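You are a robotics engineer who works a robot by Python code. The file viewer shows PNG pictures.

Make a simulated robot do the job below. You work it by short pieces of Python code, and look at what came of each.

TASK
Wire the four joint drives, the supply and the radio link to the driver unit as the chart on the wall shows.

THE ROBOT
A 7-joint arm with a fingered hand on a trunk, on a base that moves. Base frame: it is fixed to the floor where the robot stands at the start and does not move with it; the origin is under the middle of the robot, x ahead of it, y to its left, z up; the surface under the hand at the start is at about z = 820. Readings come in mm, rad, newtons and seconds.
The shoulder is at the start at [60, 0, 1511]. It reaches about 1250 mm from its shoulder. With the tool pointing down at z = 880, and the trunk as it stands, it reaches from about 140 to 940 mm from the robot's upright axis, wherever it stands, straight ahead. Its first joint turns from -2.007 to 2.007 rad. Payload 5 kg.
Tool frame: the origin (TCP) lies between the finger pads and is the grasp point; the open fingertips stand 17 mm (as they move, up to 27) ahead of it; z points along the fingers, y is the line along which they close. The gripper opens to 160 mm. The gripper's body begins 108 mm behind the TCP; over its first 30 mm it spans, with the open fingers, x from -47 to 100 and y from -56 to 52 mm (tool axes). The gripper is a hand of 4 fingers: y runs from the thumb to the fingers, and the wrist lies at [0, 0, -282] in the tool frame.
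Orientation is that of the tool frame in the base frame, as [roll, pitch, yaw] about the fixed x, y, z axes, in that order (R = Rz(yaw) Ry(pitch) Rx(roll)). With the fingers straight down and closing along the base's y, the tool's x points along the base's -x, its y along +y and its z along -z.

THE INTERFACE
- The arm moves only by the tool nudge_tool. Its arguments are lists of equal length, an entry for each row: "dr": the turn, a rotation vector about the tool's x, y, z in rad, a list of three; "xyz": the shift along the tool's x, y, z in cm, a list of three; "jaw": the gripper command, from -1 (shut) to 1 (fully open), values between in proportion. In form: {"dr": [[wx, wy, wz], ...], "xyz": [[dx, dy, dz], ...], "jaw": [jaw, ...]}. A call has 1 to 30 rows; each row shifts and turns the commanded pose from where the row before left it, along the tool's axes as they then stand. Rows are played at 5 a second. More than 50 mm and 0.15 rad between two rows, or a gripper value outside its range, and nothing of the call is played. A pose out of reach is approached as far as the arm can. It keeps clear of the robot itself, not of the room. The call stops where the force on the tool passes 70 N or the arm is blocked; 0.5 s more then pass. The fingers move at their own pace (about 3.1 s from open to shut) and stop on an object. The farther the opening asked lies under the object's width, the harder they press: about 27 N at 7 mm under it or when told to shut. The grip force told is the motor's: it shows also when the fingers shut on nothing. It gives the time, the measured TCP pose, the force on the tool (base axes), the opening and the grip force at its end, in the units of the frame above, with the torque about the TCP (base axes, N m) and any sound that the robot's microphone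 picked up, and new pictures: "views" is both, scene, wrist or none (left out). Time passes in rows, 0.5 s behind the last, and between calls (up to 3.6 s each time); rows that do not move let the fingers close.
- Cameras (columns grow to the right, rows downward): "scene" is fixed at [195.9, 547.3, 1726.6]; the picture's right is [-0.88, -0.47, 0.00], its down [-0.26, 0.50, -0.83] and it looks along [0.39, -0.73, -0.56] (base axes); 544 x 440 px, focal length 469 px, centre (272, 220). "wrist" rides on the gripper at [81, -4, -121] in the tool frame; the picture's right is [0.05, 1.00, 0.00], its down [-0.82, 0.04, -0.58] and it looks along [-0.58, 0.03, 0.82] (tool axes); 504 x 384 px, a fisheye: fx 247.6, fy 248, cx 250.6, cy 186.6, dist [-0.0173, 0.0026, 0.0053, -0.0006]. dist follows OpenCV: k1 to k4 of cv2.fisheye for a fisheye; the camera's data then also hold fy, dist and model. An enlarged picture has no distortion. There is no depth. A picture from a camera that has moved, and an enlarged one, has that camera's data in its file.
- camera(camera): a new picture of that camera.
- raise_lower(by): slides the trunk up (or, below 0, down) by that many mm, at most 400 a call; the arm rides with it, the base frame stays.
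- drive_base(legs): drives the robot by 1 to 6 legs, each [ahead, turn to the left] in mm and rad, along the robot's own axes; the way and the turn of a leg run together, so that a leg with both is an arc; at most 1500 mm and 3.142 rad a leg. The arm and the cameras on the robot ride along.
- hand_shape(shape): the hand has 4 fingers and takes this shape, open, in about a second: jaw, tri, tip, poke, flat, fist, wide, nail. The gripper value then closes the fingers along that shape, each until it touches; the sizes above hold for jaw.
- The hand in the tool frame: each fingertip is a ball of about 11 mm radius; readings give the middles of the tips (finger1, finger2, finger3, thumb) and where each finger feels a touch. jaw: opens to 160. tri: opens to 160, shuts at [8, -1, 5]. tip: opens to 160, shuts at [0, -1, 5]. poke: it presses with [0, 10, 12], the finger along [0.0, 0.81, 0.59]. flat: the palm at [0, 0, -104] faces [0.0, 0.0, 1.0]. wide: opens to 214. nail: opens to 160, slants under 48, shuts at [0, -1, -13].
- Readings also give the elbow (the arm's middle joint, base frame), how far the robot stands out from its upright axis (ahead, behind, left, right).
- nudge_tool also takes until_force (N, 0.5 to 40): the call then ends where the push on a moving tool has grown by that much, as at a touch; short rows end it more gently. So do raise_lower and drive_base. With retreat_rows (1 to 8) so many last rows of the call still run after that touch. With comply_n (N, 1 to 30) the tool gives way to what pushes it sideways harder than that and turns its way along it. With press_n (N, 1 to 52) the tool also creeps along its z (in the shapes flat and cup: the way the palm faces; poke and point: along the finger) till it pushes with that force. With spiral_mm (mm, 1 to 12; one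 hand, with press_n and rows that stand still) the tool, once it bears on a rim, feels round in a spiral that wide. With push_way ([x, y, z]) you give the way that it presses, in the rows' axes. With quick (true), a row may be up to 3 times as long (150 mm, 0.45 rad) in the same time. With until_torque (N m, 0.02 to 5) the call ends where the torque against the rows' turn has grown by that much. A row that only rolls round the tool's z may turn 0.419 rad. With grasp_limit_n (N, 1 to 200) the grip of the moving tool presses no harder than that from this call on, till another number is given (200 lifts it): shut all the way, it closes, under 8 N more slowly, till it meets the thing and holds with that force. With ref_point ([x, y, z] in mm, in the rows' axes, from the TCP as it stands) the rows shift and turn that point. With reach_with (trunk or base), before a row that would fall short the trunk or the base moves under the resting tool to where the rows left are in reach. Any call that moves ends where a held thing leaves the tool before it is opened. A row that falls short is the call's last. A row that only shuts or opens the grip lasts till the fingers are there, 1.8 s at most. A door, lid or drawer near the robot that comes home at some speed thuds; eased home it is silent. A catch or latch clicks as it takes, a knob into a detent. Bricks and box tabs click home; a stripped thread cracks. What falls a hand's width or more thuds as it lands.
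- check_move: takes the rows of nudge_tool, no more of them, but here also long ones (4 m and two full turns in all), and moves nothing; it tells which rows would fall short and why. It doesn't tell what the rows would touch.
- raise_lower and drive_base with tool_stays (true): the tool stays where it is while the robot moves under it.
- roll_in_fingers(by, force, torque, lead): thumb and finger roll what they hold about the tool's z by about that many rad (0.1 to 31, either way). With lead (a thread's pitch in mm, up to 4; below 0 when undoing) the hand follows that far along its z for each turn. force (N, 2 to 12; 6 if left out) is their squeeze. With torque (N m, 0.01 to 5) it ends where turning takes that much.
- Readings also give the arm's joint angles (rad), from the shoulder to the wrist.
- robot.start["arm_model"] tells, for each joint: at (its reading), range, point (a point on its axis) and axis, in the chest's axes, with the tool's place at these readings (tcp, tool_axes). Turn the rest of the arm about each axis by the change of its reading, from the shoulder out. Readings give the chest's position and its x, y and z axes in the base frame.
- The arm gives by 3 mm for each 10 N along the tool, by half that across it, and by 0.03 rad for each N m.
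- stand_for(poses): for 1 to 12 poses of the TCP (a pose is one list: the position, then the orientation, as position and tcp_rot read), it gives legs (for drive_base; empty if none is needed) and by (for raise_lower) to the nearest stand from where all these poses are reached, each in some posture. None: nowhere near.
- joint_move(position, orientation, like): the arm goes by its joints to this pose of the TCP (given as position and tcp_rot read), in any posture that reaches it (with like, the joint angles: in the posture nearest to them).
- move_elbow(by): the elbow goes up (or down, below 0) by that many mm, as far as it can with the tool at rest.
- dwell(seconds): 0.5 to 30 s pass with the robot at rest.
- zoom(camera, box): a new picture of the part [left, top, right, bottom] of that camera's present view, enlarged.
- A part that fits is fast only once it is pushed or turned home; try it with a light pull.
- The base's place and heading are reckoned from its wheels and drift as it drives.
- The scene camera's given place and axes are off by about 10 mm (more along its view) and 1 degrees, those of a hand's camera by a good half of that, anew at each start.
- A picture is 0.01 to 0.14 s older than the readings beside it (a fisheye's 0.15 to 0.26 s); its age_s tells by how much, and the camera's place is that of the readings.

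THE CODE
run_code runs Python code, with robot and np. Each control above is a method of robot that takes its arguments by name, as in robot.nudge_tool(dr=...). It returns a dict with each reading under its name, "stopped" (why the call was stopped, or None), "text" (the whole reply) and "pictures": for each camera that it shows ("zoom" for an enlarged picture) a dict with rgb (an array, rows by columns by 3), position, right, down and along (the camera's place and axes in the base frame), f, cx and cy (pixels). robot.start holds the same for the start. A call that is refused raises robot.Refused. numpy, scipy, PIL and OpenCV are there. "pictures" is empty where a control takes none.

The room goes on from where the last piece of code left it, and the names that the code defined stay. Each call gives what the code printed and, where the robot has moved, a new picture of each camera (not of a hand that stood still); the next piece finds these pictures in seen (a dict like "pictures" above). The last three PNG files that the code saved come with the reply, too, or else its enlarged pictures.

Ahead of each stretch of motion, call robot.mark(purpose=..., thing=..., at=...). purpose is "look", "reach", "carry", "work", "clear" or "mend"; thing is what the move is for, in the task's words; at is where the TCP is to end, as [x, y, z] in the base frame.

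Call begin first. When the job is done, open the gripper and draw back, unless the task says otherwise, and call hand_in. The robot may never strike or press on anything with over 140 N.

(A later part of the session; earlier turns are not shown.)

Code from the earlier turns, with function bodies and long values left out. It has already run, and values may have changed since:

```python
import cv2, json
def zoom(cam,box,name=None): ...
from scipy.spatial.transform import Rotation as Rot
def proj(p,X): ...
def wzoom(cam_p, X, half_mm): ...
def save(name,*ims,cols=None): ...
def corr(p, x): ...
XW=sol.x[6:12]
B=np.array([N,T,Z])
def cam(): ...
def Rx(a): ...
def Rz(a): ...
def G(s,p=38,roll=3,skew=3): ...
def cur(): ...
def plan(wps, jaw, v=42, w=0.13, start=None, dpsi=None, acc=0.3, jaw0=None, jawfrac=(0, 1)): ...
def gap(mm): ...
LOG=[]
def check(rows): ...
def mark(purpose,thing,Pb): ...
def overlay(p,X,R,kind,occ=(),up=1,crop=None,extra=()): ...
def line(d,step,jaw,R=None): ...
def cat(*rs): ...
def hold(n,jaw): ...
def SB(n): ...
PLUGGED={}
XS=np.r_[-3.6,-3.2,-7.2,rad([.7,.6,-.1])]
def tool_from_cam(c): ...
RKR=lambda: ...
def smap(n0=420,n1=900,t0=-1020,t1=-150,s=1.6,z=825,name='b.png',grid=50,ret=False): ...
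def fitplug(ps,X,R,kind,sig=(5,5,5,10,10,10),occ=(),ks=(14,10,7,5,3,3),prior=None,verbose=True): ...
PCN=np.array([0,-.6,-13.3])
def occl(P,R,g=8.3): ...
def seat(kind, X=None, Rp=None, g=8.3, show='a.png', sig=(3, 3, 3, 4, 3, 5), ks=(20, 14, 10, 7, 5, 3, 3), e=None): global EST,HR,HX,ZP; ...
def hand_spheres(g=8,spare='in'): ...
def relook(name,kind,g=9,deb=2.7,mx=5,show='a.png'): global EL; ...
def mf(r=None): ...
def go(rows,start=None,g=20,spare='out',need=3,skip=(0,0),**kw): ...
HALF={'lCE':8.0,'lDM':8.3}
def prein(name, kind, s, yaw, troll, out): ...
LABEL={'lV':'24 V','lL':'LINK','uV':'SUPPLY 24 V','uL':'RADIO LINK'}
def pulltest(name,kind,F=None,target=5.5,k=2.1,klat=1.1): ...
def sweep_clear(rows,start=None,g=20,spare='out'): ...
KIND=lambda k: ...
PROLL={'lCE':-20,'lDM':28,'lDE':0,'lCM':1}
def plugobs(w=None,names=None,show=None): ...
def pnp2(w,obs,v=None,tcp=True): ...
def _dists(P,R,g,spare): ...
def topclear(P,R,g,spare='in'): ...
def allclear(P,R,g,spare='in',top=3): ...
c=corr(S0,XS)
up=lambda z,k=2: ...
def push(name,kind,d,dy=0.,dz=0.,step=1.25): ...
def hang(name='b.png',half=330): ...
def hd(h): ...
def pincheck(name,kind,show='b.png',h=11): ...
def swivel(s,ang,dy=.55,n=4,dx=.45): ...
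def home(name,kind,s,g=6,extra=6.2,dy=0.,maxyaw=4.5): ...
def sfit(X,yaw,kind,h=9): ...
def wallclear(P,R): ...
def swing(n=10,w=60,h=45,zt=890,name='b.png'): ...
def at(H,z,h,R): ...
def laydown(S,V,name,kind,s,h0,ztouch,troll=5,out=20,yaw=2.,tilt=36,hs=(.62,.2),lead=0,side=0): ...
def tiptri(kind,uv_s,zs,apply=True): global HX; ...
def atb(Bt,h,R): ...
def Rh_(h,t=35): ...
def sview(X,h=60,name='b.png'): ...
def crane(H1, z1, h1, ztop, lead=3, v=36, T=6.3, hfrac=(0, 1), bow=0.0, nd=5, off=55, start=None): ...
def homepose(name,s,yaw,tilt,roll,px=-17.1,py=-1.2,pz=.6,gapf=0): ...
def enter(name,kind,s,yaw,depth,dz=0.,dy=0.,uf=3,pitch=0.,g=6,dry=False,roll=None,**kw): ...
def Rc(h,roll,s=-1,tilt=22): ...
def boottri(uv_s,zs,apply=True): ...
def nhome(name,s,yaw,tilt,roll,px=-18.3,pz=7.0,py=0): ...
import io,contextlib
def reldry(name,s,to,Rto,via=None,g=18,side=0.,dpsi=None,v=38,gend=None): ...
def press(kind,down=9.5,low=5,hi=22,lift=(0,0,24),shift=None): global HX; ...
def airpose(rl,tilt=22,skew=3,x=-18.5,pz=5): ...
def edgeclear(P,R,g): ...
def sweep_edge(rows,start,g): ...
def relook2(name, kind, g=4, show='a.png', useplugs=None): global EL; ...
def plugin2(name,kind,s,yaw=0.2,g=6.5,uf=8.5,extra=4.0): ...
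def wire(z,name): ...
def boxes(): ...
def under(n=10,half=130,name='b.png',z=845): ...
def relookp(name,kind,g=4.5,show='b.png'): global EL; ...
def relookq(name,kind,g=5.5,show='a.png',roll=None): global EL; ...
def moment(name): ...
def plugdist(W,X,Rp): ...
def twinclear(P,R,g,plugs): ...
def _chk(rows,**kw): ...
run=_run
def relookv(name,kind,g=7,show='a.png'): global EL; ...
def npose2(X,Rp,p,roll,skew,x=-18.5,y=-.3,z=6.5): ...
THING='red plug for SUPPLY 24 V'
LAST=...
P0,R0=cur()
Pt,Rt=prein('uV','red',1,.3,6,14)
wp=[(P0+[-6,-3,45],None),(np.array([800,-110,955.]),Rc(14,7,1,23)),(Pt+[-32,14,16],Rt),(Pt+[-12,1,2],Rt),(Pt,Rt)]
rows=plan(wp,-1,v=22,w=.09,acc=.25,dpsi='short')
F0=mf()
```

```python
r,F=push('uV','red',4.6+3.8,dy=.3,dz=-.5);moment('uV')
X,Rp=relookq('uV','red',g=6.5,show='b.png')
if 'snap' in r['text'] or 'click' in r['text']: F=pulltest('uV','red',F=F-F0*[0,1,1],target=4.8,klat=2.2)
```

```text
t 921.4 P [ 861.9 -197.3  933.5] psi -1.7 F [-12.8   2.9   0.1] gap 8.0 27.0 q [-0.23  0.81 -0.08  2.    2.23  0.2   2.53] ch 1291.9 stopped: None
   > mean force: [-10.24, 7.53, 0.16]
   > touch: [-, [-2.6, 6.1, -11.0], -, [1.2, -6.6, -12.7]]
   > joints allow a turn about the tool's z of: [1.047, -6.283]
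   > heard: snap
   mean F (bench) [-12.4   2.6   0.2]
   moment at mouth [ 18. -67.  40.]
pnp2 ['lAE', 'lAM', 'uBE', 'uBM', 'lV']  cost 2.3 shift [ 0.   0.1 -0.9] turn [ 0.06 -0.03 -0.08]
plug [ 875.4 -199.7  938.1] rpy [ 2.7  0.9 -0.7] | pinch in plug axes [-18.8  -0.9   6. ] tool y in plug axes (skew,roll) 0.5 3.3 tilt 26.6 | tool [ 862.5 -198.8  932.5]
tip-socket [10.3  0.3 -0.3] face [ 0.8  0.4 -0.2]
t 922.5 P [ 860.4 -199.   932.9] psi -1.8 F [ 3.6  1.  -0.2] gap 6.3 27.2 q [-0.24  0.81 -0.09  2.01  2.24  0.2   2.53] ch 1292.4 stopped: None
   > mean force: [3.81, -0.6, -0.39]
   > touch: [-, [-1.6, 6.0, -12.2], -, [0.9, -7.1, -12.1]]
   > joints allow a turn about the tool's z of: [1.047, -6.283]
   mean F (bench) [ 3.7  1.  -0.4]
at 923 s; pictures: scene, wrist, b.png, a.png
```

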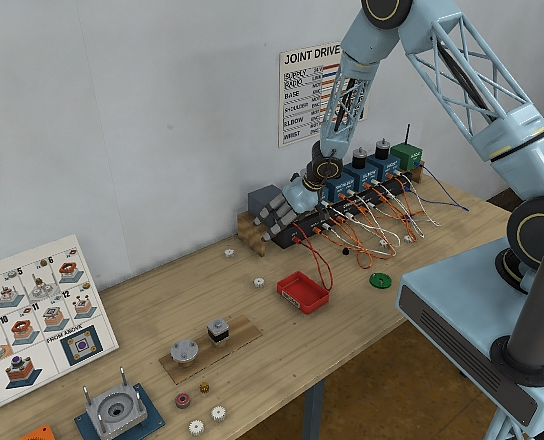

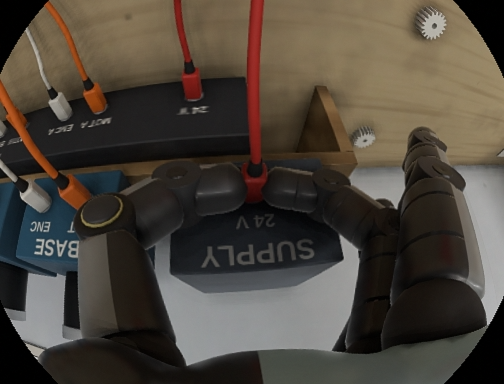

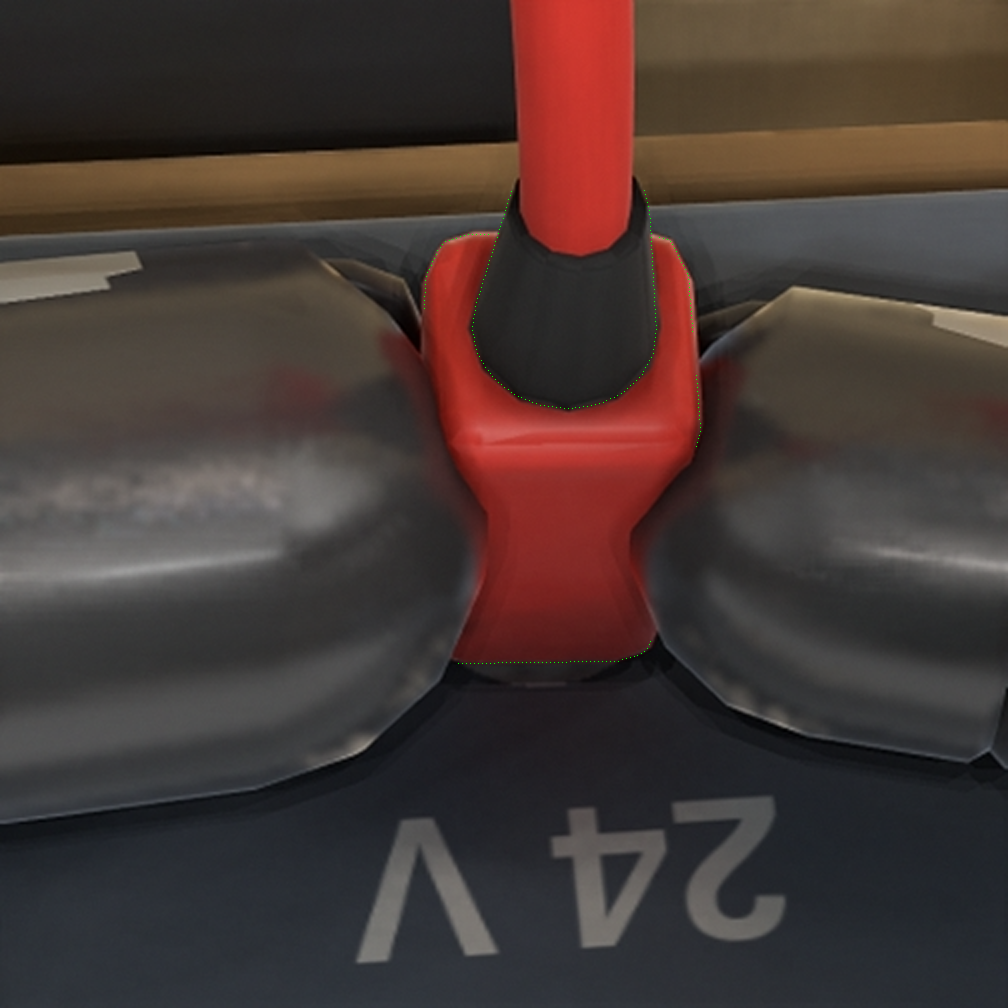

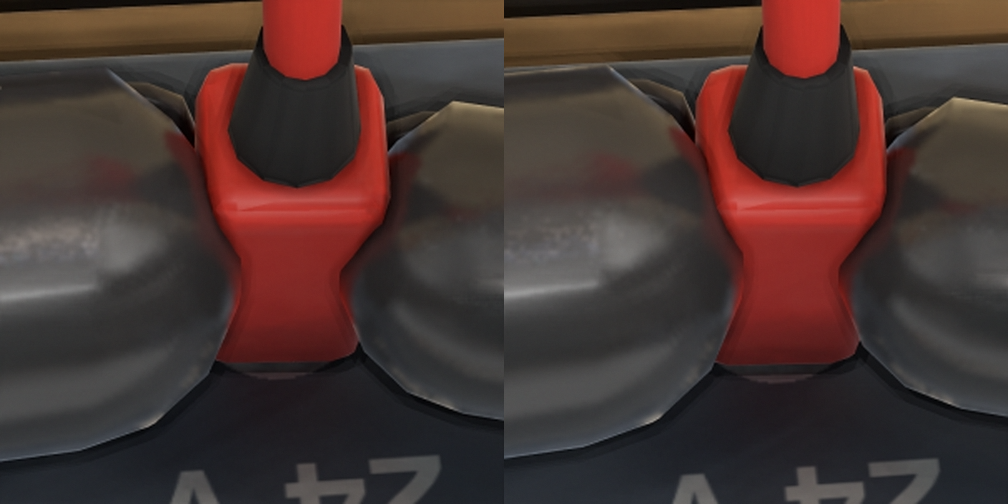

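```python
PLUGGED['uV']='red';HALF['uV']=6.8;PROLL['uV']=2
P0,R0=cur();g=19
up_=-R0[:,2]*[0,1,1];up_/=np.linalg.norm(up_);P1=P0+2*up_
to=np.array([690,-430,1170.]);Rto=Rz(-6)@G(1,20,4,0)
tail=plan([(P1+22*up_+[-7,0,0],R0),(P1+[-62,-25,95],None),(to,Rto)],1,start=(P1,R0),v=32,acc=.25,dpsi='short');n=len(tail['dr'])
tail['jaw']=[gap(g)]*4+[float(min(1,gap(g)+(k+1)*.2)) for k in range(n-4)]
rows=cat(line([2.2,0,0],9,gap(g),R0),line(2*up_,3,gap(g),R0),tail)
p,R=P0,R0;o=[]
for d,x,j in zip(rows['dr'],rows['xyz'],rows['jaw']):
    p=p+R@np.array(x)*10;R=R@Rot.from_rotvec(d).as_matrix();o.append(round(topclear(p,R,(j+1)*80,'out')[0]))
print(o,rows['jaw'][-1]);c_=check(rows)
if 'every row' in c_['text'] and min(o[5:])>10:
    mark('clear','plug in SUPPLY 24 V',to);r=run(rows)
    save('a.png',up(cam()));smap(420,1040,-1020,0,s=1.4,name='b.png')
```

```text
[3, 4, 5, 13, 24, 47, 74, 102, 125, 142, 160, 182, 200, 212, 217, 221, 223, 225] 1.0
18 rows: every row is in reach
fingertips at the last pose, as now bent (base frame): [[482.0, -570.0, 1167.0], [455.0, -663.0, 1182.0], [526.0, -609.0, 1183.0], [439.0, -688.0, 1183.0]]
t 926.9 P [ 690.3 -429.6 1169.4] psi -6.6 F [-0.5 -0.9 -0.1] gap 113.0 0.1 q [ 1.25  0.5   1.15  2.21  2.48 -0.46  1.83] ch 1292.9 stopped: None
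   > joints allow a turn about the tool's z of: [1.396, -5.411]
at 927 s; pictures: scene, wrist, a.png, b.png
```

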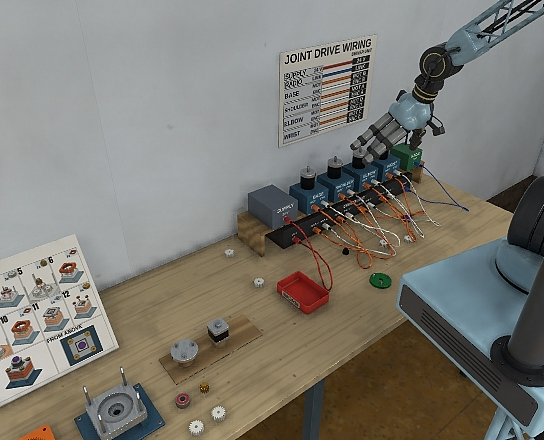

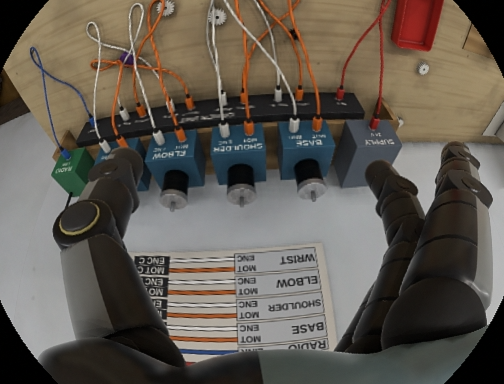

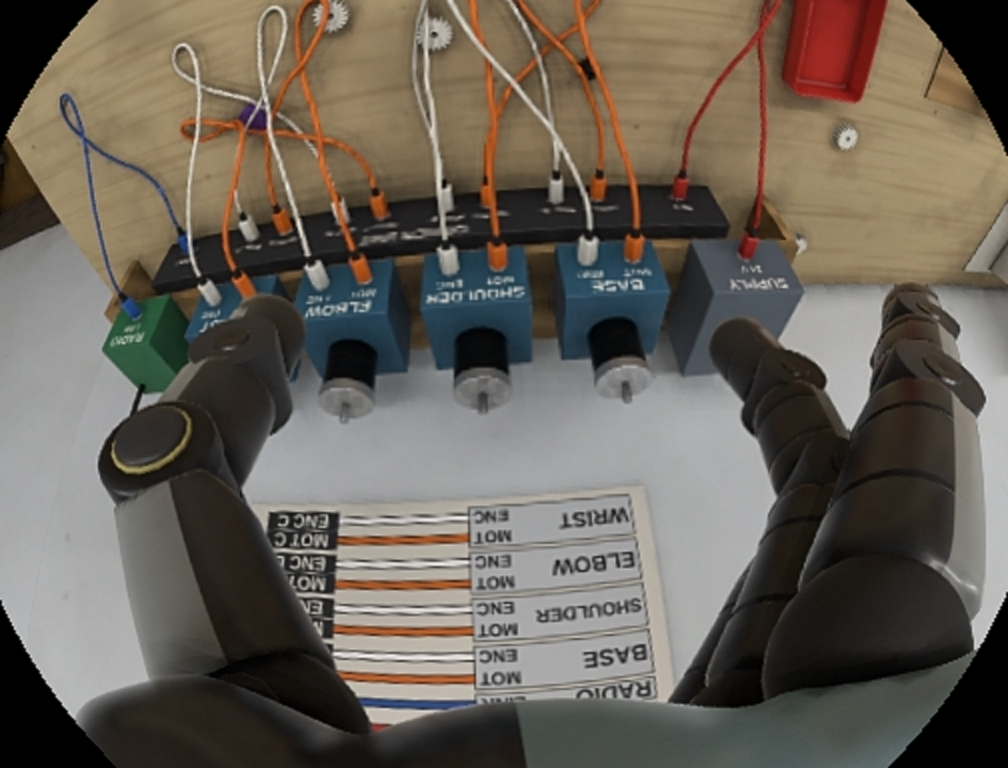

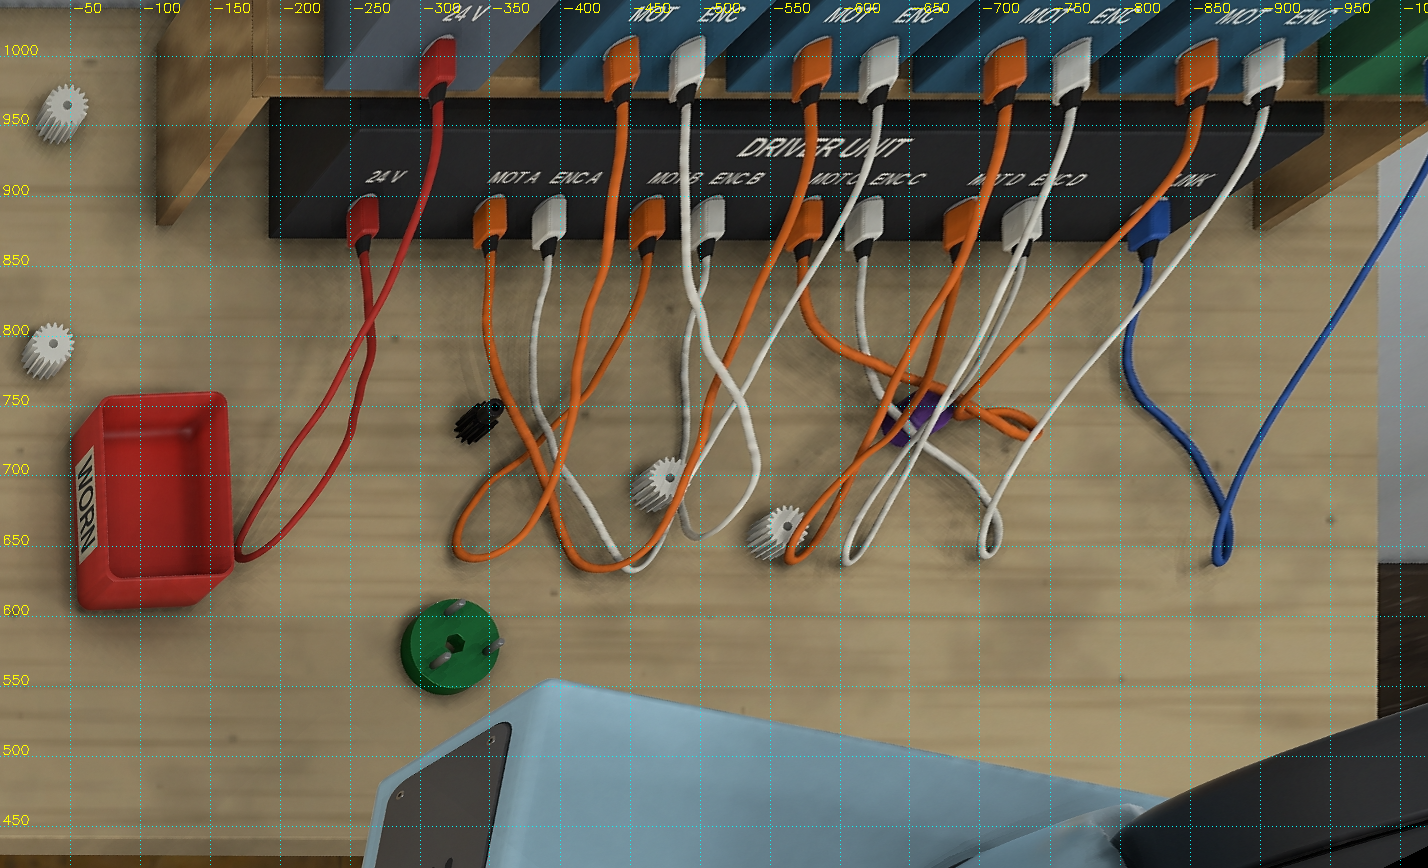

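```python
ch=zoom('scene',[265,28,395,150]);save('a.png',up(ch))
ims=[];order=['uV','uBM','uBE','uSM','uSE','uEM','uEE','uWM','uWE','uL','lV','lAM','lAE','lBM','lBE','lCM','lCE','lDM','lDE','lL']
for k in order:
    X0=SB(k)-.3*RKR()[:,0];uv=proj(c,B.T@(X0-[14,0,0]));h=7
    z=corr(zoom('scene',[int(uv[0]-h*1.24),int(uv[1]-h),int(uv[0]+h*1.24)+1,int(uv[1]+h)+1]),XS)
    X,Rp=fitplug([z],X0,RKR()@Rx(PROLL.get(k,0)),KIND(k),sig=(4,.3,.3,8,1.5,1.5),ks=(14,10,7,5,3,3),verbose=False)
    print(k,'face-socket',np.round(X-SB(k),1),np.round(Rot.from_matrix(RKR().T@Rp).as_euler('xyz',degrees=True),1))
    im=cv2.resize(z['rgb'],None,fx=.66,fy=.66,interpolation=cv2.INTER_AREA);im=np.ascontiguousarray(im[40:250,50:320]);cv2.putText(im,LABEL[k],(4,14),0,.45,(255,255,0));ims.append(im)
save('b.png',*ims,cols=5)
```

```text
uV face-socket [-0.7  0.   0.1] [ 1.  -0.3  0.1]
uBM face-socket [-1.2  0.1  0.4] [-29.8  -0.    2.2]
uBE face-socket [-0.1  0.3  0.2] [-33.8  -1.1   0.9]
uSM face-socket [-0.6  0.   0.1] [-27.8  -0.8  -0.3]
uSE face-socket [-0.4  0.3  0.2] [-32.7  -1.5   0.9]
uEM face-socket [-1.5  0.3  0.5] [-28.3  -1.    2.2]
uEE face-socket [-1.8  0.   0.1] [37.6 -0.   0.5]
uWM face-socket [-1.4  0.3  0.3] [43.7 -0.7  1.9]
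uWE face-socket [-0.8  0.2  0.3] [35.7 -0.4  1.3]
uL face-socket [-1.   0.   0.4] [26.7 -0.6  0.8]
lV face-socket [-0.7 -0.1  0. ] [1.5 1.3 0.9]
lAM face-socket [-0.8 -0.4 -0.2] [-3.   2.  -0.5]
lAE face-socket [-0.7  0.   0. ] [ 1.5 -0.3 -0.1]
lBM face-socket [-0.9 -0.3  0. ] [-3.8  1.1  0. ]
lBE face-socket [ 0.2 -0.1  0.8] [15.5 -2.2  0.8]
lCM face-socket [-1.5  0.1  0.4] [ 1.4 -0.9  0.9]
lCE face-socket [-0.9 -0.1 -0. ] [-13.    0.   -0.5]
lDM face-socket [-1.4  0.4 -0. ] [26.  -0.4  1.2]
lDE face-socket [-0.6  0.1  0.3] [ 4.4 -0.3  1. ]
lL face-socket [-0.8 -0.2  0.3] [ 1.3 -0.5 -0.4]
at 927 s; pictures: a.png, b.png
```

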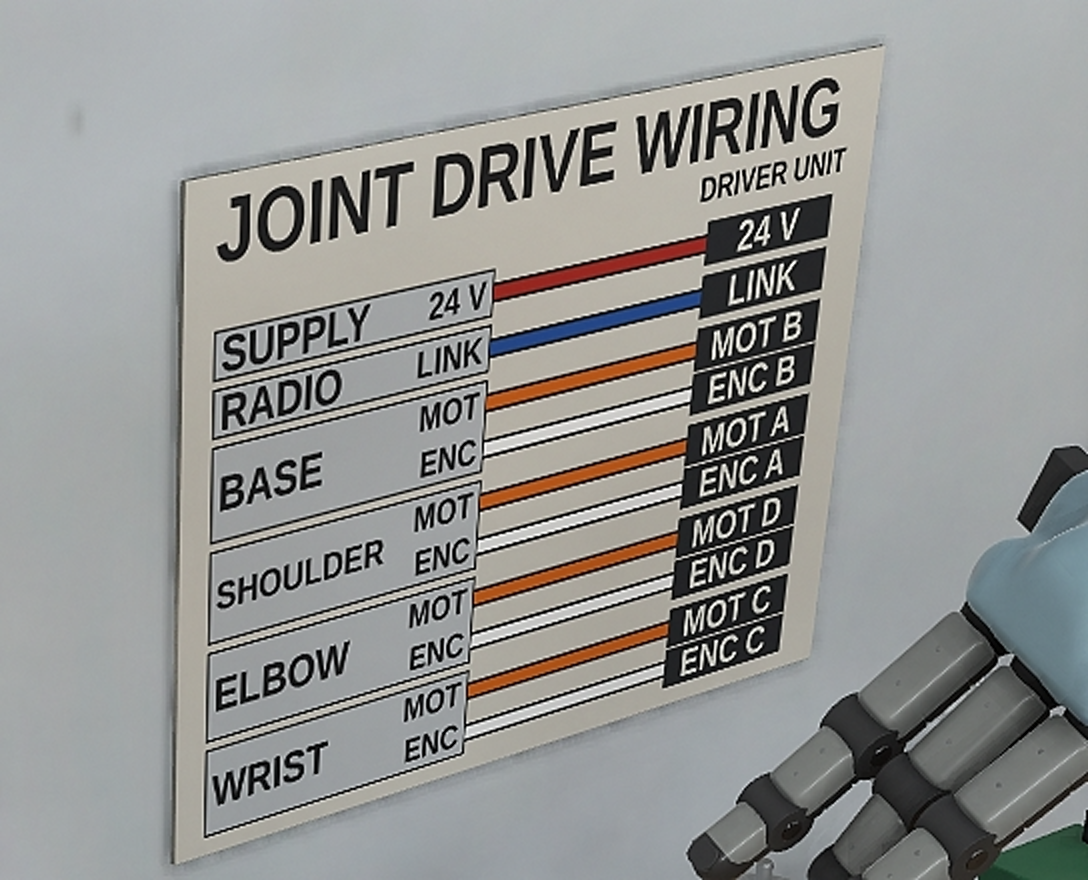

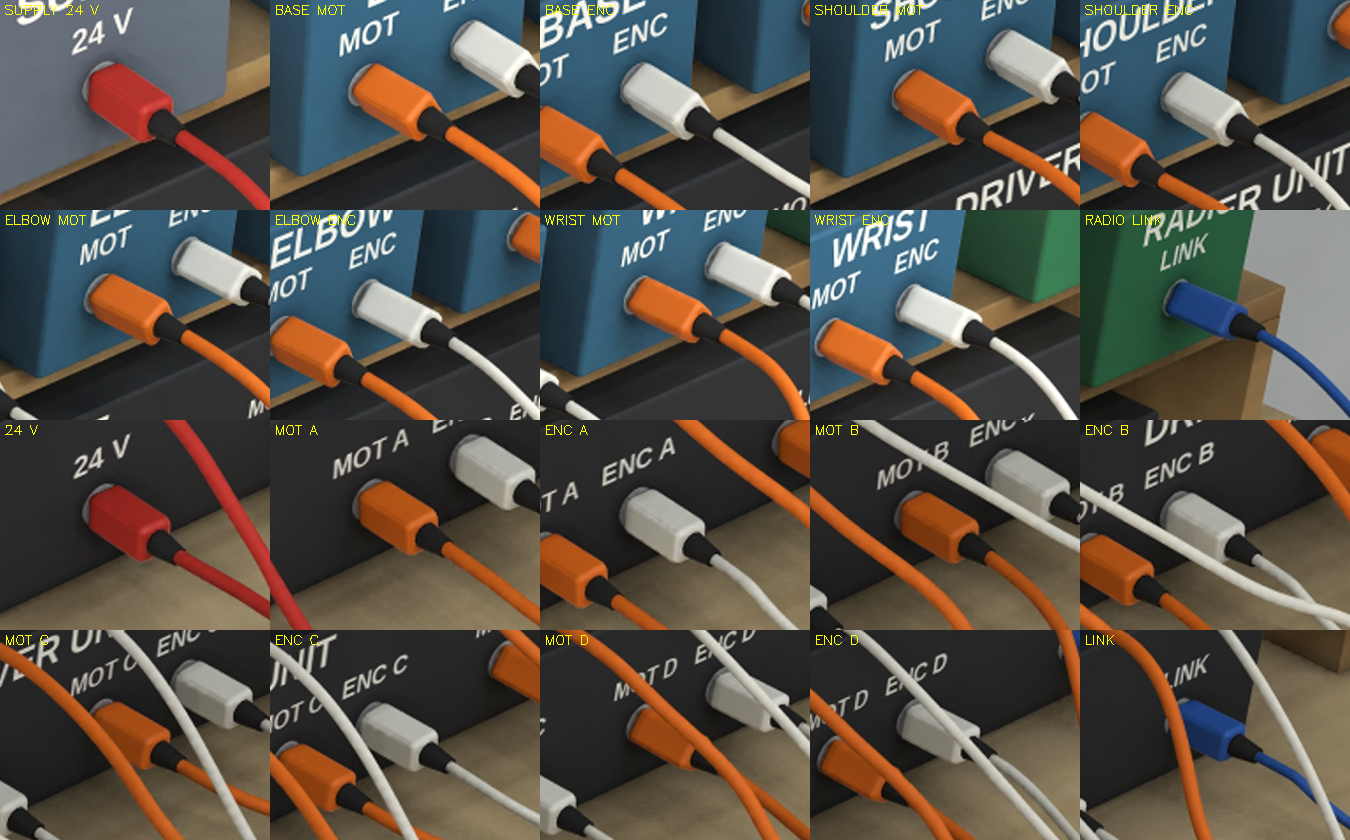

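```python
w=cam();wc=corr(w,XW);print(B@wc['position'])
with contextlib.redirect_stdout(io.StringIO()): w,obs=plugobs(w)
E_=pnp2(w,obs,tcp=False);wc2=corr(wc,E_)
ims=[];res_={}
for k in order:
    X0=SB(k)-.5*RKR()[:,0];uv=proj(c,B.T@(X0-[14,0,0]));h=7
    z=corr(zoom('scene',[int(uv[0]-h*1.24),int(uv[1]-h),int(uv[0]+h*1.24)+1,int(uv[1]+h)+1]),XS)
    zw=corr(corr(wzoom(wc,B.T@(X0-[14,0,0]),30),XW),E_)
    X,Rp=fitplug([z,zw],X0,RKR()@Rx(PROLL.get(k,0)),KIND(k),sig=(3,1.5,1.5,8,2,2),ks=(14,10,7,5,3,3),verbose=False)
    Xw,Rw=fitplug([zw],X0,Rp,KIND(k),sig=(3,.3,.2,2,.5,2),ks=(14,10,7,5,3,3),verbose=False)
    print(k,'two cameras',np.round(X-SB(k),1),'wrist only',np.round(Xw-SB(k),1),np.round(Rot.from_matrix(RKR().T@Rp).as_euler('xyz',degrees=True),1))
    q=proj(zw,B.T@(X0-[12,0,0]));sc=zw['f']/np.linalg.norm(B.T@X0-zw['position']);r_=int(27*sc);im=cv2.getRectSubPix(zw['rgb'],(2*r_,2*r_),(float(q[0]),float(q[1])))
    im=np.ascontiguousarray(cv2.resize(im,(280,280),interpolation=cv2.INTER_CUBIC)[::-1,::-1]);cv2.putText(im,LABEL[k],(4,270),0,.45,(255,255,0));ims.append(im)
save('b.png',*ims,cols=5)
```

```text
[ 577.5 -430.5 1256.4]
pnp2 ['lCE', 'lDM', 'lDE', 'lCM', 'uEM', 'uEE', 'uWM', 'uWE', 'lAE', 'lBE', 'lBM', 'uSE', 'lAM', 'uSM', 'uBE', 'uBM', 'lL', 'uL', 'lV', 'uV']  cost 7.7 shift [ 0.5  0.1 -0.4] turn [0.04 0.04 0.04]
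uV two cameras [-0.7 -0.1  0. ] wrist only [-0.5 -0.1 -0. ] [ 4.6 -0.2 -0.3]
uBM two cameras [-0.9 -0.2  0.3] wrist only [-0.6 -0.2  0.1] [-30.7  -0.1   1.9]
uBE two cameras [-0.6  0.1  0. ] wrist only [-0.6  0.1 -0. ] [-33.6   0.2  -0.5]
uSM two cameras [-0.8  0.2  0.4] wrist only [-0.3  0.1  0.1] [-30.8  -1.   -0.7]
uSE two cameras [-0.8  0.1  0. ] wrist only [-0.7  0.1 -0. ] [-34.   -0.3  -0.5]
uEM two cameras [-1.4  0.1  0.6] wrist only [-0.8 -0.1  0.1] [-31.8  -1.2   2.1]
uEE two cameras [-1.8  0.1  0.2] wrist only [-1.5 -0.  -0. ] [36.4  0.1  0.5]
uWM two cameras [-1.6  0.5  0.5] wrist only [-1.  0.  0.] [41.  -0.4  1.5]
uWE two cameras [-0.7  1.2  1.2] wrist only [-0.1 -0.4 -0.4] [34.  -1.7  2.4]
uL two cameras [-1.1  0.7  0.8] wrist only [-0.3 -0.1  0.2] [26.8 -0.6  0.6]
lV two cameras [-0.8 -0.1  0.3] wrist only [-0.4  0.   0. ] [0.9 1.4 0.6]
lAM two cameras [-1.5  0.3  0.7] wrist only [-0.8  0.1  0.1] [-5.1  1.9 -0.8]
lAE two cameras [-0.6 -0.  -0.1] wrist only [-0.5  0.  -0. ] [-0.3 -0.1 -0.1]
lBM two cameras [-1.8  0.7  1. ] wrist only [-0.7  0.6  0. ] [-3.6  1.3 -0.3]
lBE two cameras [-0.7 -0.6 -0.2] wrist only [-0.6 -0.4  0. ] [ 3.5 -0.4 -0.5]
lCM two cameras [-1.2  0.3  0.8] wrist only [-0.5  0.   0. ] [ 6.7 -1.9  1.4]
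lCE two cameras [-0.6  0.3  0.2] wrist only [ 0.   0.1 -0. ] [-6.5 -0.7  0.4]
lDM two cameras [-1.2  0.4  0.6] wrist only [-0.5  0.   0. ] [23.7 -1.6  0.8]
lDE two cameras [-0.8  0.   0.2] wrist only [-0.6 -0.  -0. ] [2.8 0.7 0. ]
lL two cameras [-0.8  0.6  0.9] wrist only [-0.1 -0.1  0. ] [ 1.5 -0.6 -0.5]
at 927 s; pictures: b.png
```

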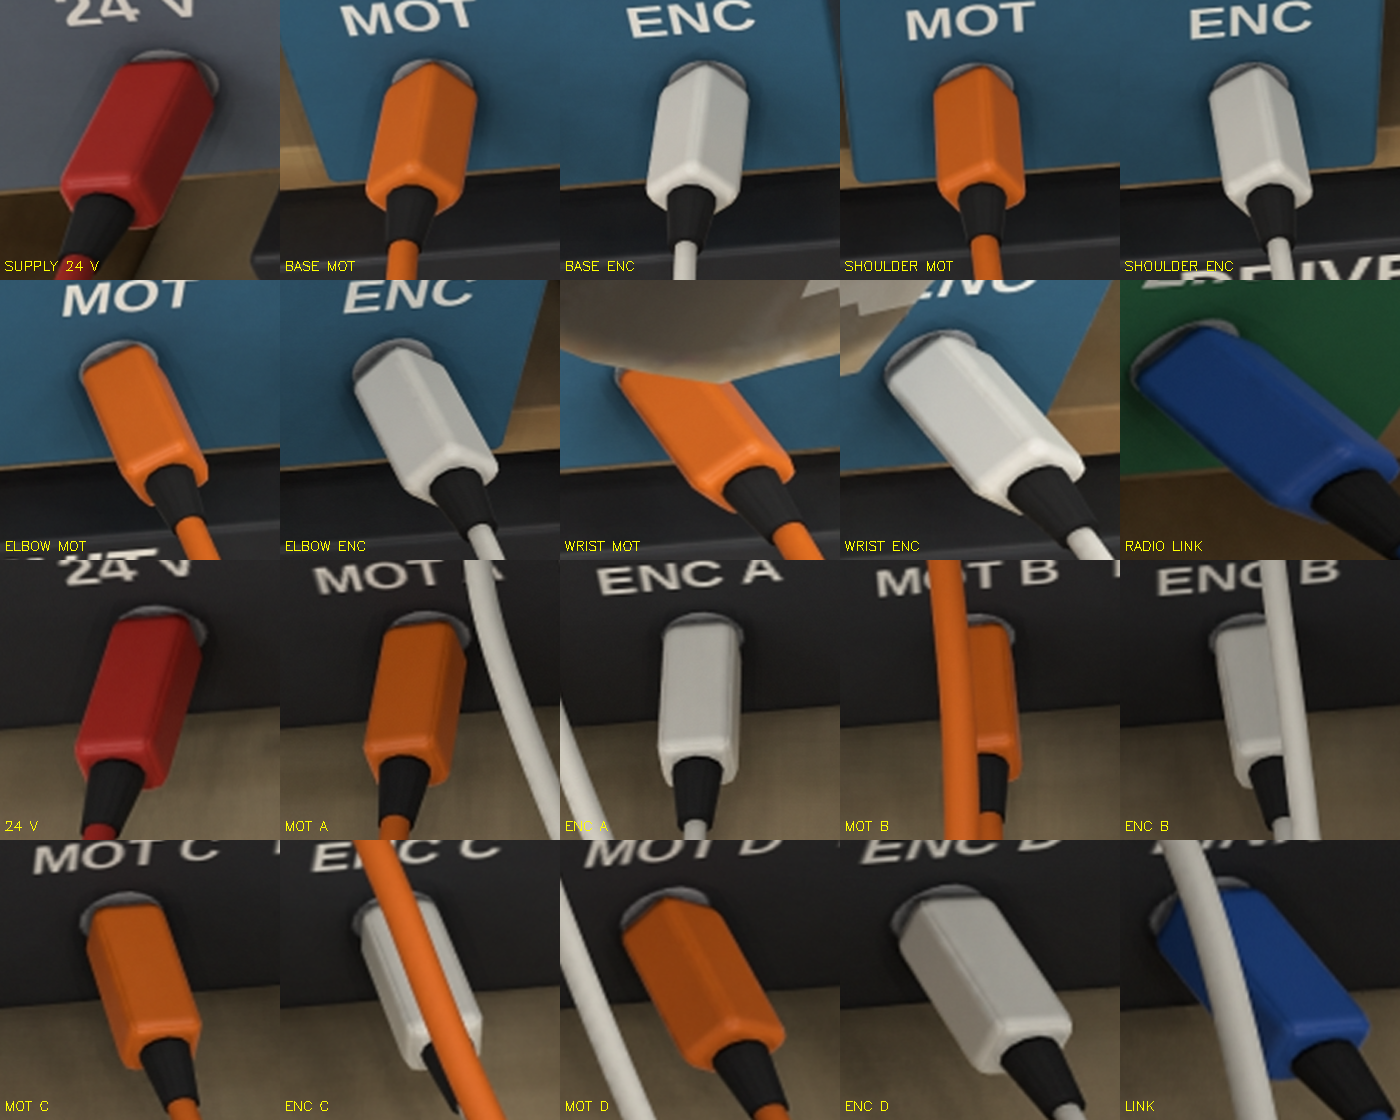

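```python
for L_ in LOG:
    if 322<L_['t']<340 or 380<L_['t']<392 or 590<L_['t']<600: print(L_['t'],np.round(B@np.array(L_['position']),1),np.round(B@np.array(L_.get('mean force',L_['force'])),1),L_['finger_gap'],L_['finger_force'],'snap' in L_['text'])
ims=[]
for k in('uSE','uEE','uWE'):
    uv=proj(c,B.T@(SB(k)-[6,0,0]));z=corr(zoom('scene',[int(uv[0]-6),int(uv[1]-5),int(uv[0]+7),int(uv[1]+6)]),XS);q=proj(z,B.T@(SB(k)-[5,0,0]));sc=z['f']/np.linalg.norm(B.T@SB(k)-z['position']);r_=int(17*sc)
    ims.append(cv2.resize(cv2.getRectSubPix(z['rgb'],(2*r_,2*r_),(float(q[0]),float(q[1]))),(420,420),interpolation=cv2.INTER_CUBIC))
for k in('uSE','uEE','uWE'):
    zw=corr(corr(wzoom(wc,B.T@(SB(k)-[5,0,0]),20),XW),E_);q=proj(zw,B.T@(SB(k)-[5,0,0]));sc=zw['f']/np.linalg.norm(B.T@SB(k)-zw['position']);r_=int(17*sc)
    ims.append(cv2.resize(cv2.getRectSubPix(zw['rgb'],(2*r_,2*r_),(float(q[0]),float(q[1]))),(420,420),interpolation=cv2.INTER_CUBIC)[::-1,::-1])
save('a.png',*ims,cols=3);print(SB('uEE'),SB('uEM'),SB('uSE'),SB('uWM'),SB('uWE'))
```

```text
324.3 [ 831.6 -593.1  933.1] [-0.4  0.  -1.8] 6.7 12.2 False
327.8 [ 852.1 -592.1  934.3] [ 1.4 -1.1  0.2] 6.7 27.2 False
330.4 [ 859.6 -593.3  935.1] [-10.5   2.4   1. ] 6.8 26.9 True
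331.7 [ 858.5 -592.5  934.9] [ 5.5 -1.9 -0.7] 6.4 26.9 False
337.8 [ 516.1 -509.6  863. ] [-0.3  0.2  0.3] 19.4 0.0 False
338.9 [ 515.1 -504.4  826.2] [ 0.1  0.7 -0.4] 19.4 0.0 False
380.6 [ 829.2 -713.5  933.8] [-0.6 -0.5  0. ] 6.5 12.0 False
383.8 [ 848.9 -713.1  934.3] [1.6 0.9 0.1] 6.4 27.0 False
386.7 [ 858.2 -714.1  936. ] [-13.    3.6   1.6] 6.9 27.0 True
387.8 [ 856.8 -711.2  934.4] [ 5.3 -3.7 -0.4] 6.1 27.1 False
390.9 [ 742.5 -574.7 1010.9] [-0.5 -0.2  0.8] 19.0 0.0 False
590.8 [ 831.9 -480.   935.1] [-0.3  0.6 -0.9] 6.2 12.4 False
594.0 [ 851.8 -479.5  934.3] [ 3.4  0.  -0.2] 6.4 27.3 False
596.9 [ 858.8 -479.7  934.7] [-13.6   0.1   1.6] 6.4 27.4 True
598.3 [ 858.3 -479.6  934.7] [ 7.2 -1.2  0.2] 5.6 26.7 False
[ 873.  -596.1  938.3] [ 873.2 -554.1  938.3] [ 873.5 -476.1  938.3] [ 872.7 -674.1  938.3] [ 872.5 -716.1  938.3]
at 927 s; pictures: a.png
```

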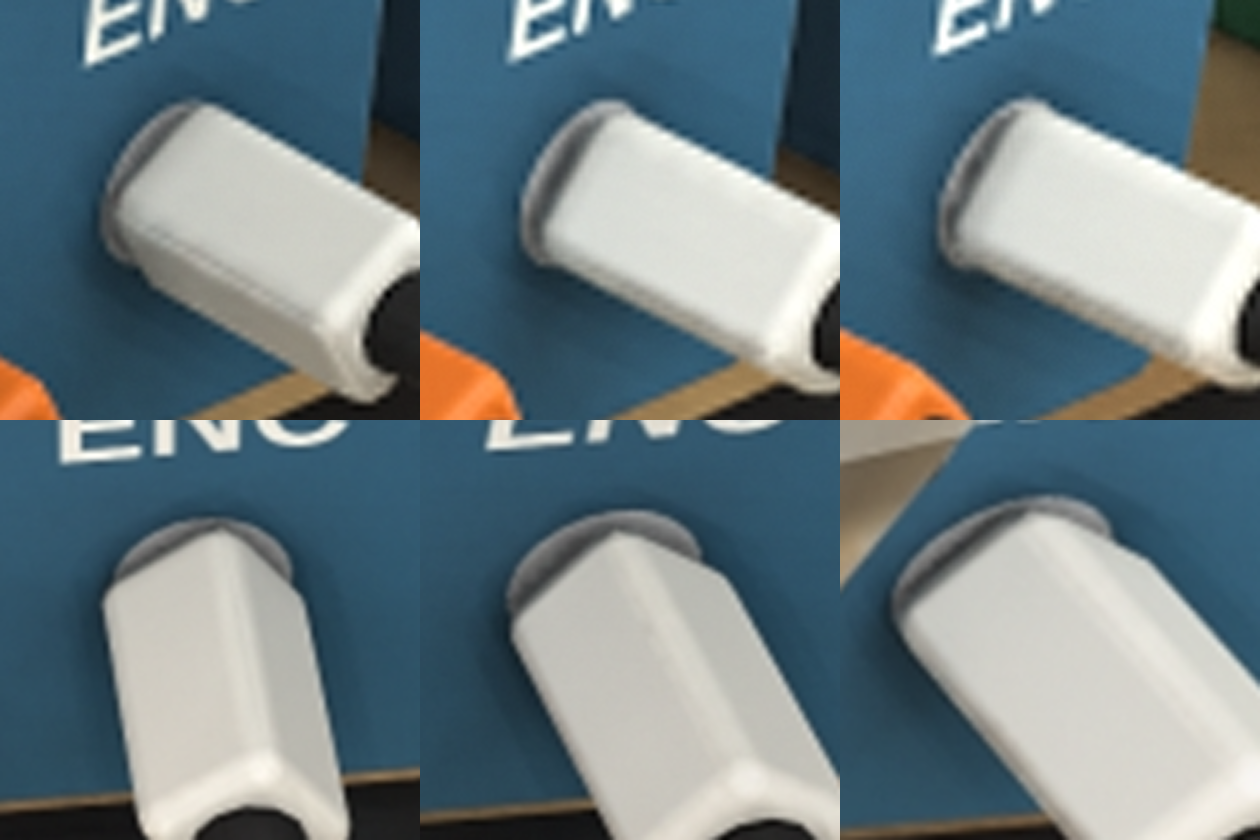

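```python
Xe=SB('uEE')-[1.4,0,0];Re=RKR()@Rx(36.4)
sv=PLUGGED.pop('uEE')
def contact(P,R,g):
    C,rr,nm=hand_spheres(g,'out');idx=[i for i,n in enumerate(nm) if n in('th','f2','thnail','f2nail')];out={}
    for dn in np.arange(-8,12,.1):
        W=C[idx]@R.T+P+[dn,0,0];d=plugdist(W,Xe,Re)-rr[idx]
        for j in np.where(d<0)[0]:
            n_=nm[idx[j]]
            if n_ not in out:
                gr=np.array([(plugdist(W[j:j+1]+e,Xe,Re)-plugdist(W[j:j+1]-e,Xe,Re))[0]/.02 for e in np.eye(3)*.01]);out[n_]=(round(dn,1),np.round(-gr,2).tolist())
    W=C[idx]@R.T+P+[min(v[0] for v in out.values()),0,0];q=(W-Xe)@Re;rb=np.interp(q[:,0],[-36,-35.6,-25.6],[1.8,2.9,4.15]);bc=(np.hypot(q[:,1],q[:,2])-rb-rr[idx]).min()
    return out,round(bc,1)
for roll in(15,20):
  for tilt in(30,38):
    for h_ in(7,9):
      R=RKR()@G(1,tilt,roll,0);pin=Xe+[-34,0,0]+Rx(roll)@np.array([0,-.3,h_]);P=pin-R@PCN
      o,bc=contact(P,R,5);dn=min(v[0] for v in o.values())
      print(roll,tilt,h_,o,'boot',bc,'\n     ',allclear(P+[dn+2,0,0],R,5,'out',top=4),'|',allclear(P+[dn+2,0,0],R,5,'in',top=2))
PLUGGED['uEE']=sv
```

```text
15 30 7 {'thnail': (np.float64(-3.3), [0.99, 0.06, -0.08]), 'f2nail': (np.float64(-2.7), [0.86, -0.42, -0.3]), 'th': (np.float64(1.3), [0.66, 0.73, -0.19]), 'f2': (np.float64(3.0), [0.58, -0.66, -0.48])} boot 0.8 
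      th/BuWM 4.1, spare/drv60 6.3, f2/PuEM 8.8, f2/BuEM 9.4 | spare/drv60 -3.5, sparenail/drv60 -2.6
15 30 9 {'thnail': (np.float64(-2.5), [0.76, 0.38, -0.52]), 'f2nail': (np.float64(-2.1), [0.67, -0.6, -0.44]), 'th': (np.float64(2.8), [0.56, 0.76, -0.32]), 'f2': (np.float64(4.1), [0.48, -0.7, -0.52])} boot 0.9 
      th/BuWM 4.9, spare/drv60 7.3, f2/PuEM 9.7, th/PuWM 11.2 | spare/drv60 -3.2, sparenail/drv60 -2.1
15 38 7 {'thnail': (np.float64(-3.3), [0.86, 0.3, -0.41]), 'f2nail': (np.float64(-3.1), [0.74, -0.54, -0.4]), 'th': (np.float64(1.4), [0.66, 0.73, -0.18]), 'f2': (np.float64(2.9), [0.57, -0.66, -0.48])} boot 0.7 
      th/BuWM 5.0, f2/PuEM 8.9, f2/BuEM 9.0, spare/drv60 10.4 | spare/drv60 -2.2, sparenail/drv60 -0.9
15 38 9 {'f2nail': (np.float64(-2.1), [0.43, -0.73, -0.53]), 'thnail': (np.float64(1.8), [1.0, -0.0, -0.0]), 'th': (np.float64(2.8), [0.57, 0.76, -0.31]), 'f2': (np.float64(4.0), [0.48, -0.71, -0.52])} boot 1.0 
      th/BuWM 5.2, f2/PuEM 9.5, f2/BuEM 10.8, spare/drv60 11.1 | spare/drv60 -1.9, sparenail/drv60 -1.8
20 30 7 {'thnail': (np.float64(-3.3), [1.0, -0.0, -0.0]), 'f2nail': (np.float64(-2.6), [0.83, -0.45, -0.33]), 'th': (np.float64(1.3), [0.66, 0.74, -0.09]), 'f2': (np.float64(2.8), [0.6, -0.65, -0.48])} boot 0.8 
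      th/BuWM -0.1, f2/PuEM 10.9, th/PuWM 11.0, f2/BuEM 12.3 | spare/drv60 -0.5, th/BuWM -0.1
20 30 9 {'thnail': (np.float64(-2.7), [0.82, 0.33, -0.46]), 'f2nail': (np.float64(-2.2), [0.7, -0.58, -0.42]), 'th': (np.float64(2.6), [0.57, 0.79, -0.21]), 'f2': (np.float64(3.6), [0.53, -0.69, -0.5])} boot 0.9 
      th/BuWM 0.2, th/PuWM 10.2, f2/PuEM 12.1, f2/BuEM 14.2 | spare/drv60 0.1, sparenail/drv60 0.1
20 38 7 {'thnail': (np.float64(-3.4), [0.9, 0.25, -0.35]), 'f2nail': (np.float64(-3.1), [0.74, -0.54, -0.4]), 'th': (np.float64(1.4), [0.66, 0.74, -0.08]), 'f2': (np.float64(2.7), [0.59, -0.65, -0.48])} boot 0.7 
      th/BuWM 2.1, f2/PuEM 11.1, f2/BuEM 11.9, th/PuWM 13.6 | sparenail/drv60 0.0, spare/drv60 1.3
20 38 9 {'f2nail': (np.float64(-2.4), [0.53, -0.68, -0.5]), 'thnail': (np.float64(-0.9), [0.15, 0.59, -0.8]), 'th': (np.float64(2.7), [0.58, 0.79, -0.21]), 'f2': (np.float64(3.5), [0.52, -0.69, -0.51])} boot 1.0 
      th/BuWM 1.6, f2/PuEM 11.9, th/PuWM 12.4, f2/BuEM 13.8 | sparenail/drv60 0.5, th/BuWM 1.6
at 927 s; pictures: none, as the robot has not moved
```

```python
THING='white plug in ELBOW ENC'
Rq=RKR()@G(1,32,14,0);pin=Xe+[-41,0,0]+Rx(14)@np.array([0,-.3,6.]);Pq=pin-Rq@PCN
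sv=PLUGGED.pop('uEE');print(contact(Pq+[7,0,0],Rq,6),allclear(Pq+[6,0,0],Rq,6,'out',top=4));print(allclear(Pq,Rq,12,'out',top=4));PLUGGED['uEE']=sv
upq=-Rq[:,2]*[0,1,1];upq/=np.linalg.norm(upq);Pl=Pq+32*upq+[-4,0,0]
rows=plan([(Pl+45*upq+[-25,0,0],Rq),(Pl,Rq)],gap(12),v=25,w=.06,acc=.25,dpsi='short');n=len(rows['dr'])
p,R=cur();o=[]
for k,(d,x) in enumerate(zip(rows['dr'],rows['xyz'])):
    p=p+R@np.array(x)*10;R=R@Rot.from_rotvec(d).as_matrix();o.append(round(topclear(p,R,max(12,165-10*k),'out')[0]))
print(n,o);c_=check(rows)
if n>=15 and min(o)>8 and 'every row' in c_['text']:
    mark('reach',THING,Pq);r=run(rows);F0=mf()
    w,obs=plugobs();EL=pnp2(w,obs)
    wc=corr(corr(w,XW),EL);EST=tool_from_cam(wc);ZP=corr(corr(wzoom(wc,B.T@(Xe-[18,0,0]),36),XW),EL)
    Xe2,Re2=fitplug([ZP],Xe,Re,'white',sig=(2,2,.3,3,.5,1),occ=occl(*EST,12),ks=(14,10,7,5,3,3));print(Xe2-SB('uEE'),EST[0],cur()[0]);save('a.png',overlay(ZP,Xe2,Re2,'white',occl(*EST,12),up=2))
```

```text
({'thnail': (np.float64(-3.4), [1.0, 0.02, 0.01]), 'f2nail': (np.float64(-2.8), [0.82, -0.46, -0.34]), 'th': (np.float64(1.4), [0.66, 0.74, -0.13]), 'f2': (np.float64(3.1), [0.57, -0.66, -0.49])}, np.float64(1.0)) th/BuWM 4.3, spare/drv60 5.1, f2/PuEM 7.4, f2/BuEM 7.6
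f2/BuEM 7.0, th/BuWM 7.0, spare/drv60 10.1, f2/PuEM 11.3
17 [224, 221, 216, 210, 205, 192, 178, 163, 148, 132, 115, 94, 72, 49, 34, 28, 23]
17 rows: every row is in reach
fingertips at the last pose, as now bent (base frame): [[531.0, -767.0, 992.0], [551.0, -813.0, 981.0], [575.0, -798.0, 1019.0], [476.0, -972.0, 939.0]]
t 931.3 P [ 832.5 -601.8  964.7] psi -4.6 F [0.4 0.4 1. ] gap 11.3 0.0 q [ 1.16  1.2   0.96  1.71  2.31 -0.39  1.46] ch 1293.8 stopped: None
   > joints allow a turn about the tool's z of: [1.92, -4.712]
   mean F (bench) [0.4 0.4 1. ]
lCE [ 1.3  1.9 -0.2] [-6.4  0.3 -0.1]
lDM [1.  1.9 0.3] [29.2 -1.2  0.2]
lDE [ 1.2  1.8 -0.1] [2.5 0.6 0.1]
lCM [0.9 1.6 0.2] [-0.9 -1.2  0.3]
uEM [0.5 1.4 0.2] [-29.5  -0.7   1.4]
lAE [1.6 2.  0. ] [-1.8 -0.2  0.4]
lBE [ 1.3  1.7 -0.1] [-0.  -0.1  0.5]
lBM [ 1.9  3.  -0.3] [-5.8  0.4 -1.4]
uSE [1.2 0.6 0.7] [-34.9  -2.1  -2.7]
lAM [ 1.9  3.6 -0.3] [-4.8  1.1 -3. ]
uBE [1.2 1.3 0.3] [-35.5  -0.4  -1.1]
uBM [ 1.8  2.6 -0. ] [-34.7  -0.    0.5]
lL [ 1.6  1.4 -0.1] [-4.5 -0.3 -1.3]
uEE [0.1 1.7 0.1] [34.4 -0.3  0.8]
pnp2 ['lCE', 'lDM', 'lDE', 'lCM', 'uEM', 'lAE', 'lBE', 'lBM', 'uSE', 'lAM', 'uBE', 'uBM', 'lL', 'uEE']  cost 8.8 shift [-1.2 -1.4  0.1] turn [ 0.02 -0.05 -0.07]
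plug [ 871.4 -596.   938.5] rpy [34.6 -0.5  0.7] rms 0.20 sd [0.45 0.09 0.24 0.74 0.28 0.22]
[-1.6  0.2  0.2] [ 831.5 -604.1  964.6] [ 832.5 -601.8  964.7]
at 931 s; pictures: scene, wrist, a.png
```

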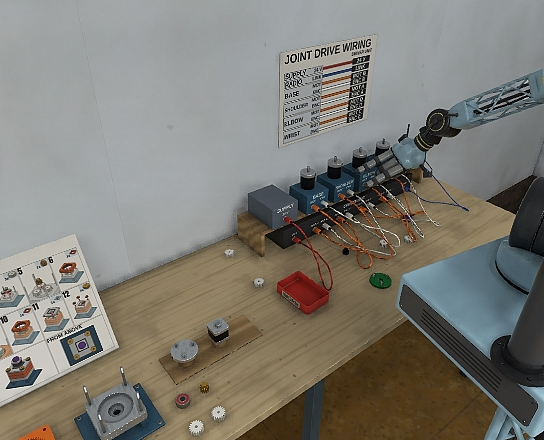

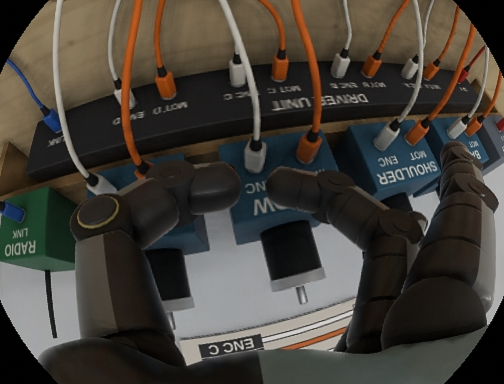

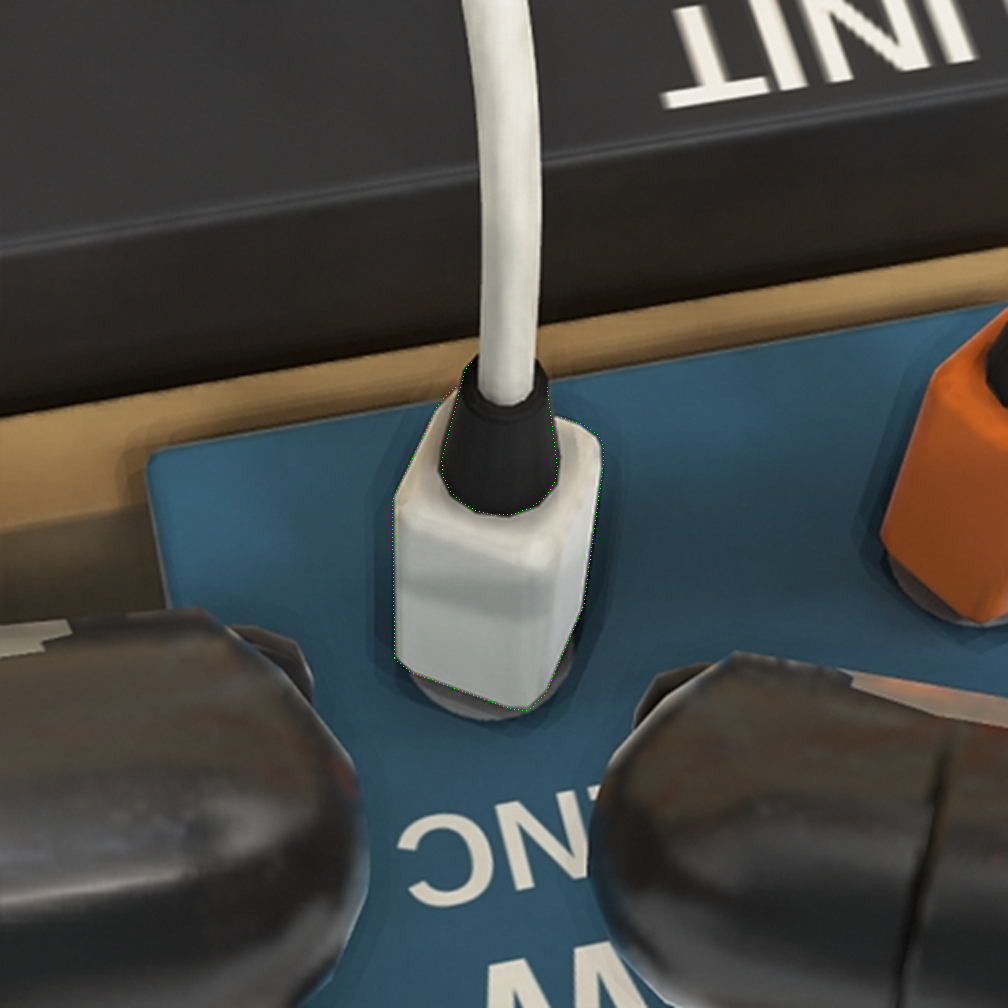

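```python
P0,R0=EST;rows=plan([(Pq+[-1,0,0]+12*upq,Rq),(Pq,Rq)],gap(12),start=(P0,R0),v=14);rows['jaw'][-1]=gap(7)
r=run(cat(rows,hold(1,gap(7))),until_force=5);mf();print(LAST['fingertips'])
with contextlib.redirect_stdout(io.StringIO()): w,obs=plugobs(names=[k for k in PLUGGED if k!='uEE'])
EL=pnp2(w,obs)
X,Rp=seat('white',Xe2,Re2,g=6,sig=(1,1,.3,3,.5,1),e=EL,ks=(10,7,5,3,3));print(X-SB('uEE'),Pq,cur()[0])
```

```text
t 933.5 P [ 838.7 -592.5  933.7] psi -4.3 F [-0.3  0.2  0.6] gap 6.4 0.0 q [ 1.12  1.22  0.91  1.7   2.28 -0.33  1.48] ch 1293.7 stopped: None
   > joints allow a turn about the tool's z of: [1.92, -4.712]
   mean F (bench) [-0.3  0.2  0.6]
[[29.8, 125.2, -14.8], [0.9, 15.1, -11.7], [-29.6, 122.4, -12.8], [-0.5, -15.1, -14.2]]
pnp2 ['lCE', 'lDM', 'lDE', 'lCM', 'lAE', 'lBE', 'lBM', 'uSE', 'lAM', 'uBE', 'lL']  cost 6.5 shift [-0.9  0.2 -0.5] turn [ 0.02 -0.15  0.07]
plug [ 871.3 -596.1  938.4] rpy [34.4 -0.2  0.6] | pinch in plug axes [-39.7   2.6   4.5] tool y in plug axes (skew,roll) -1.2 -20.7 tilt 34.0 | tool [ 838.6 -593.7  932.6]
[-1.7  0.   0. ] [ 837.6 -594.6  933.3] [ 838.7 -592.5  933.7]
at 933 s; pictures: scene, wrist, a.png
```

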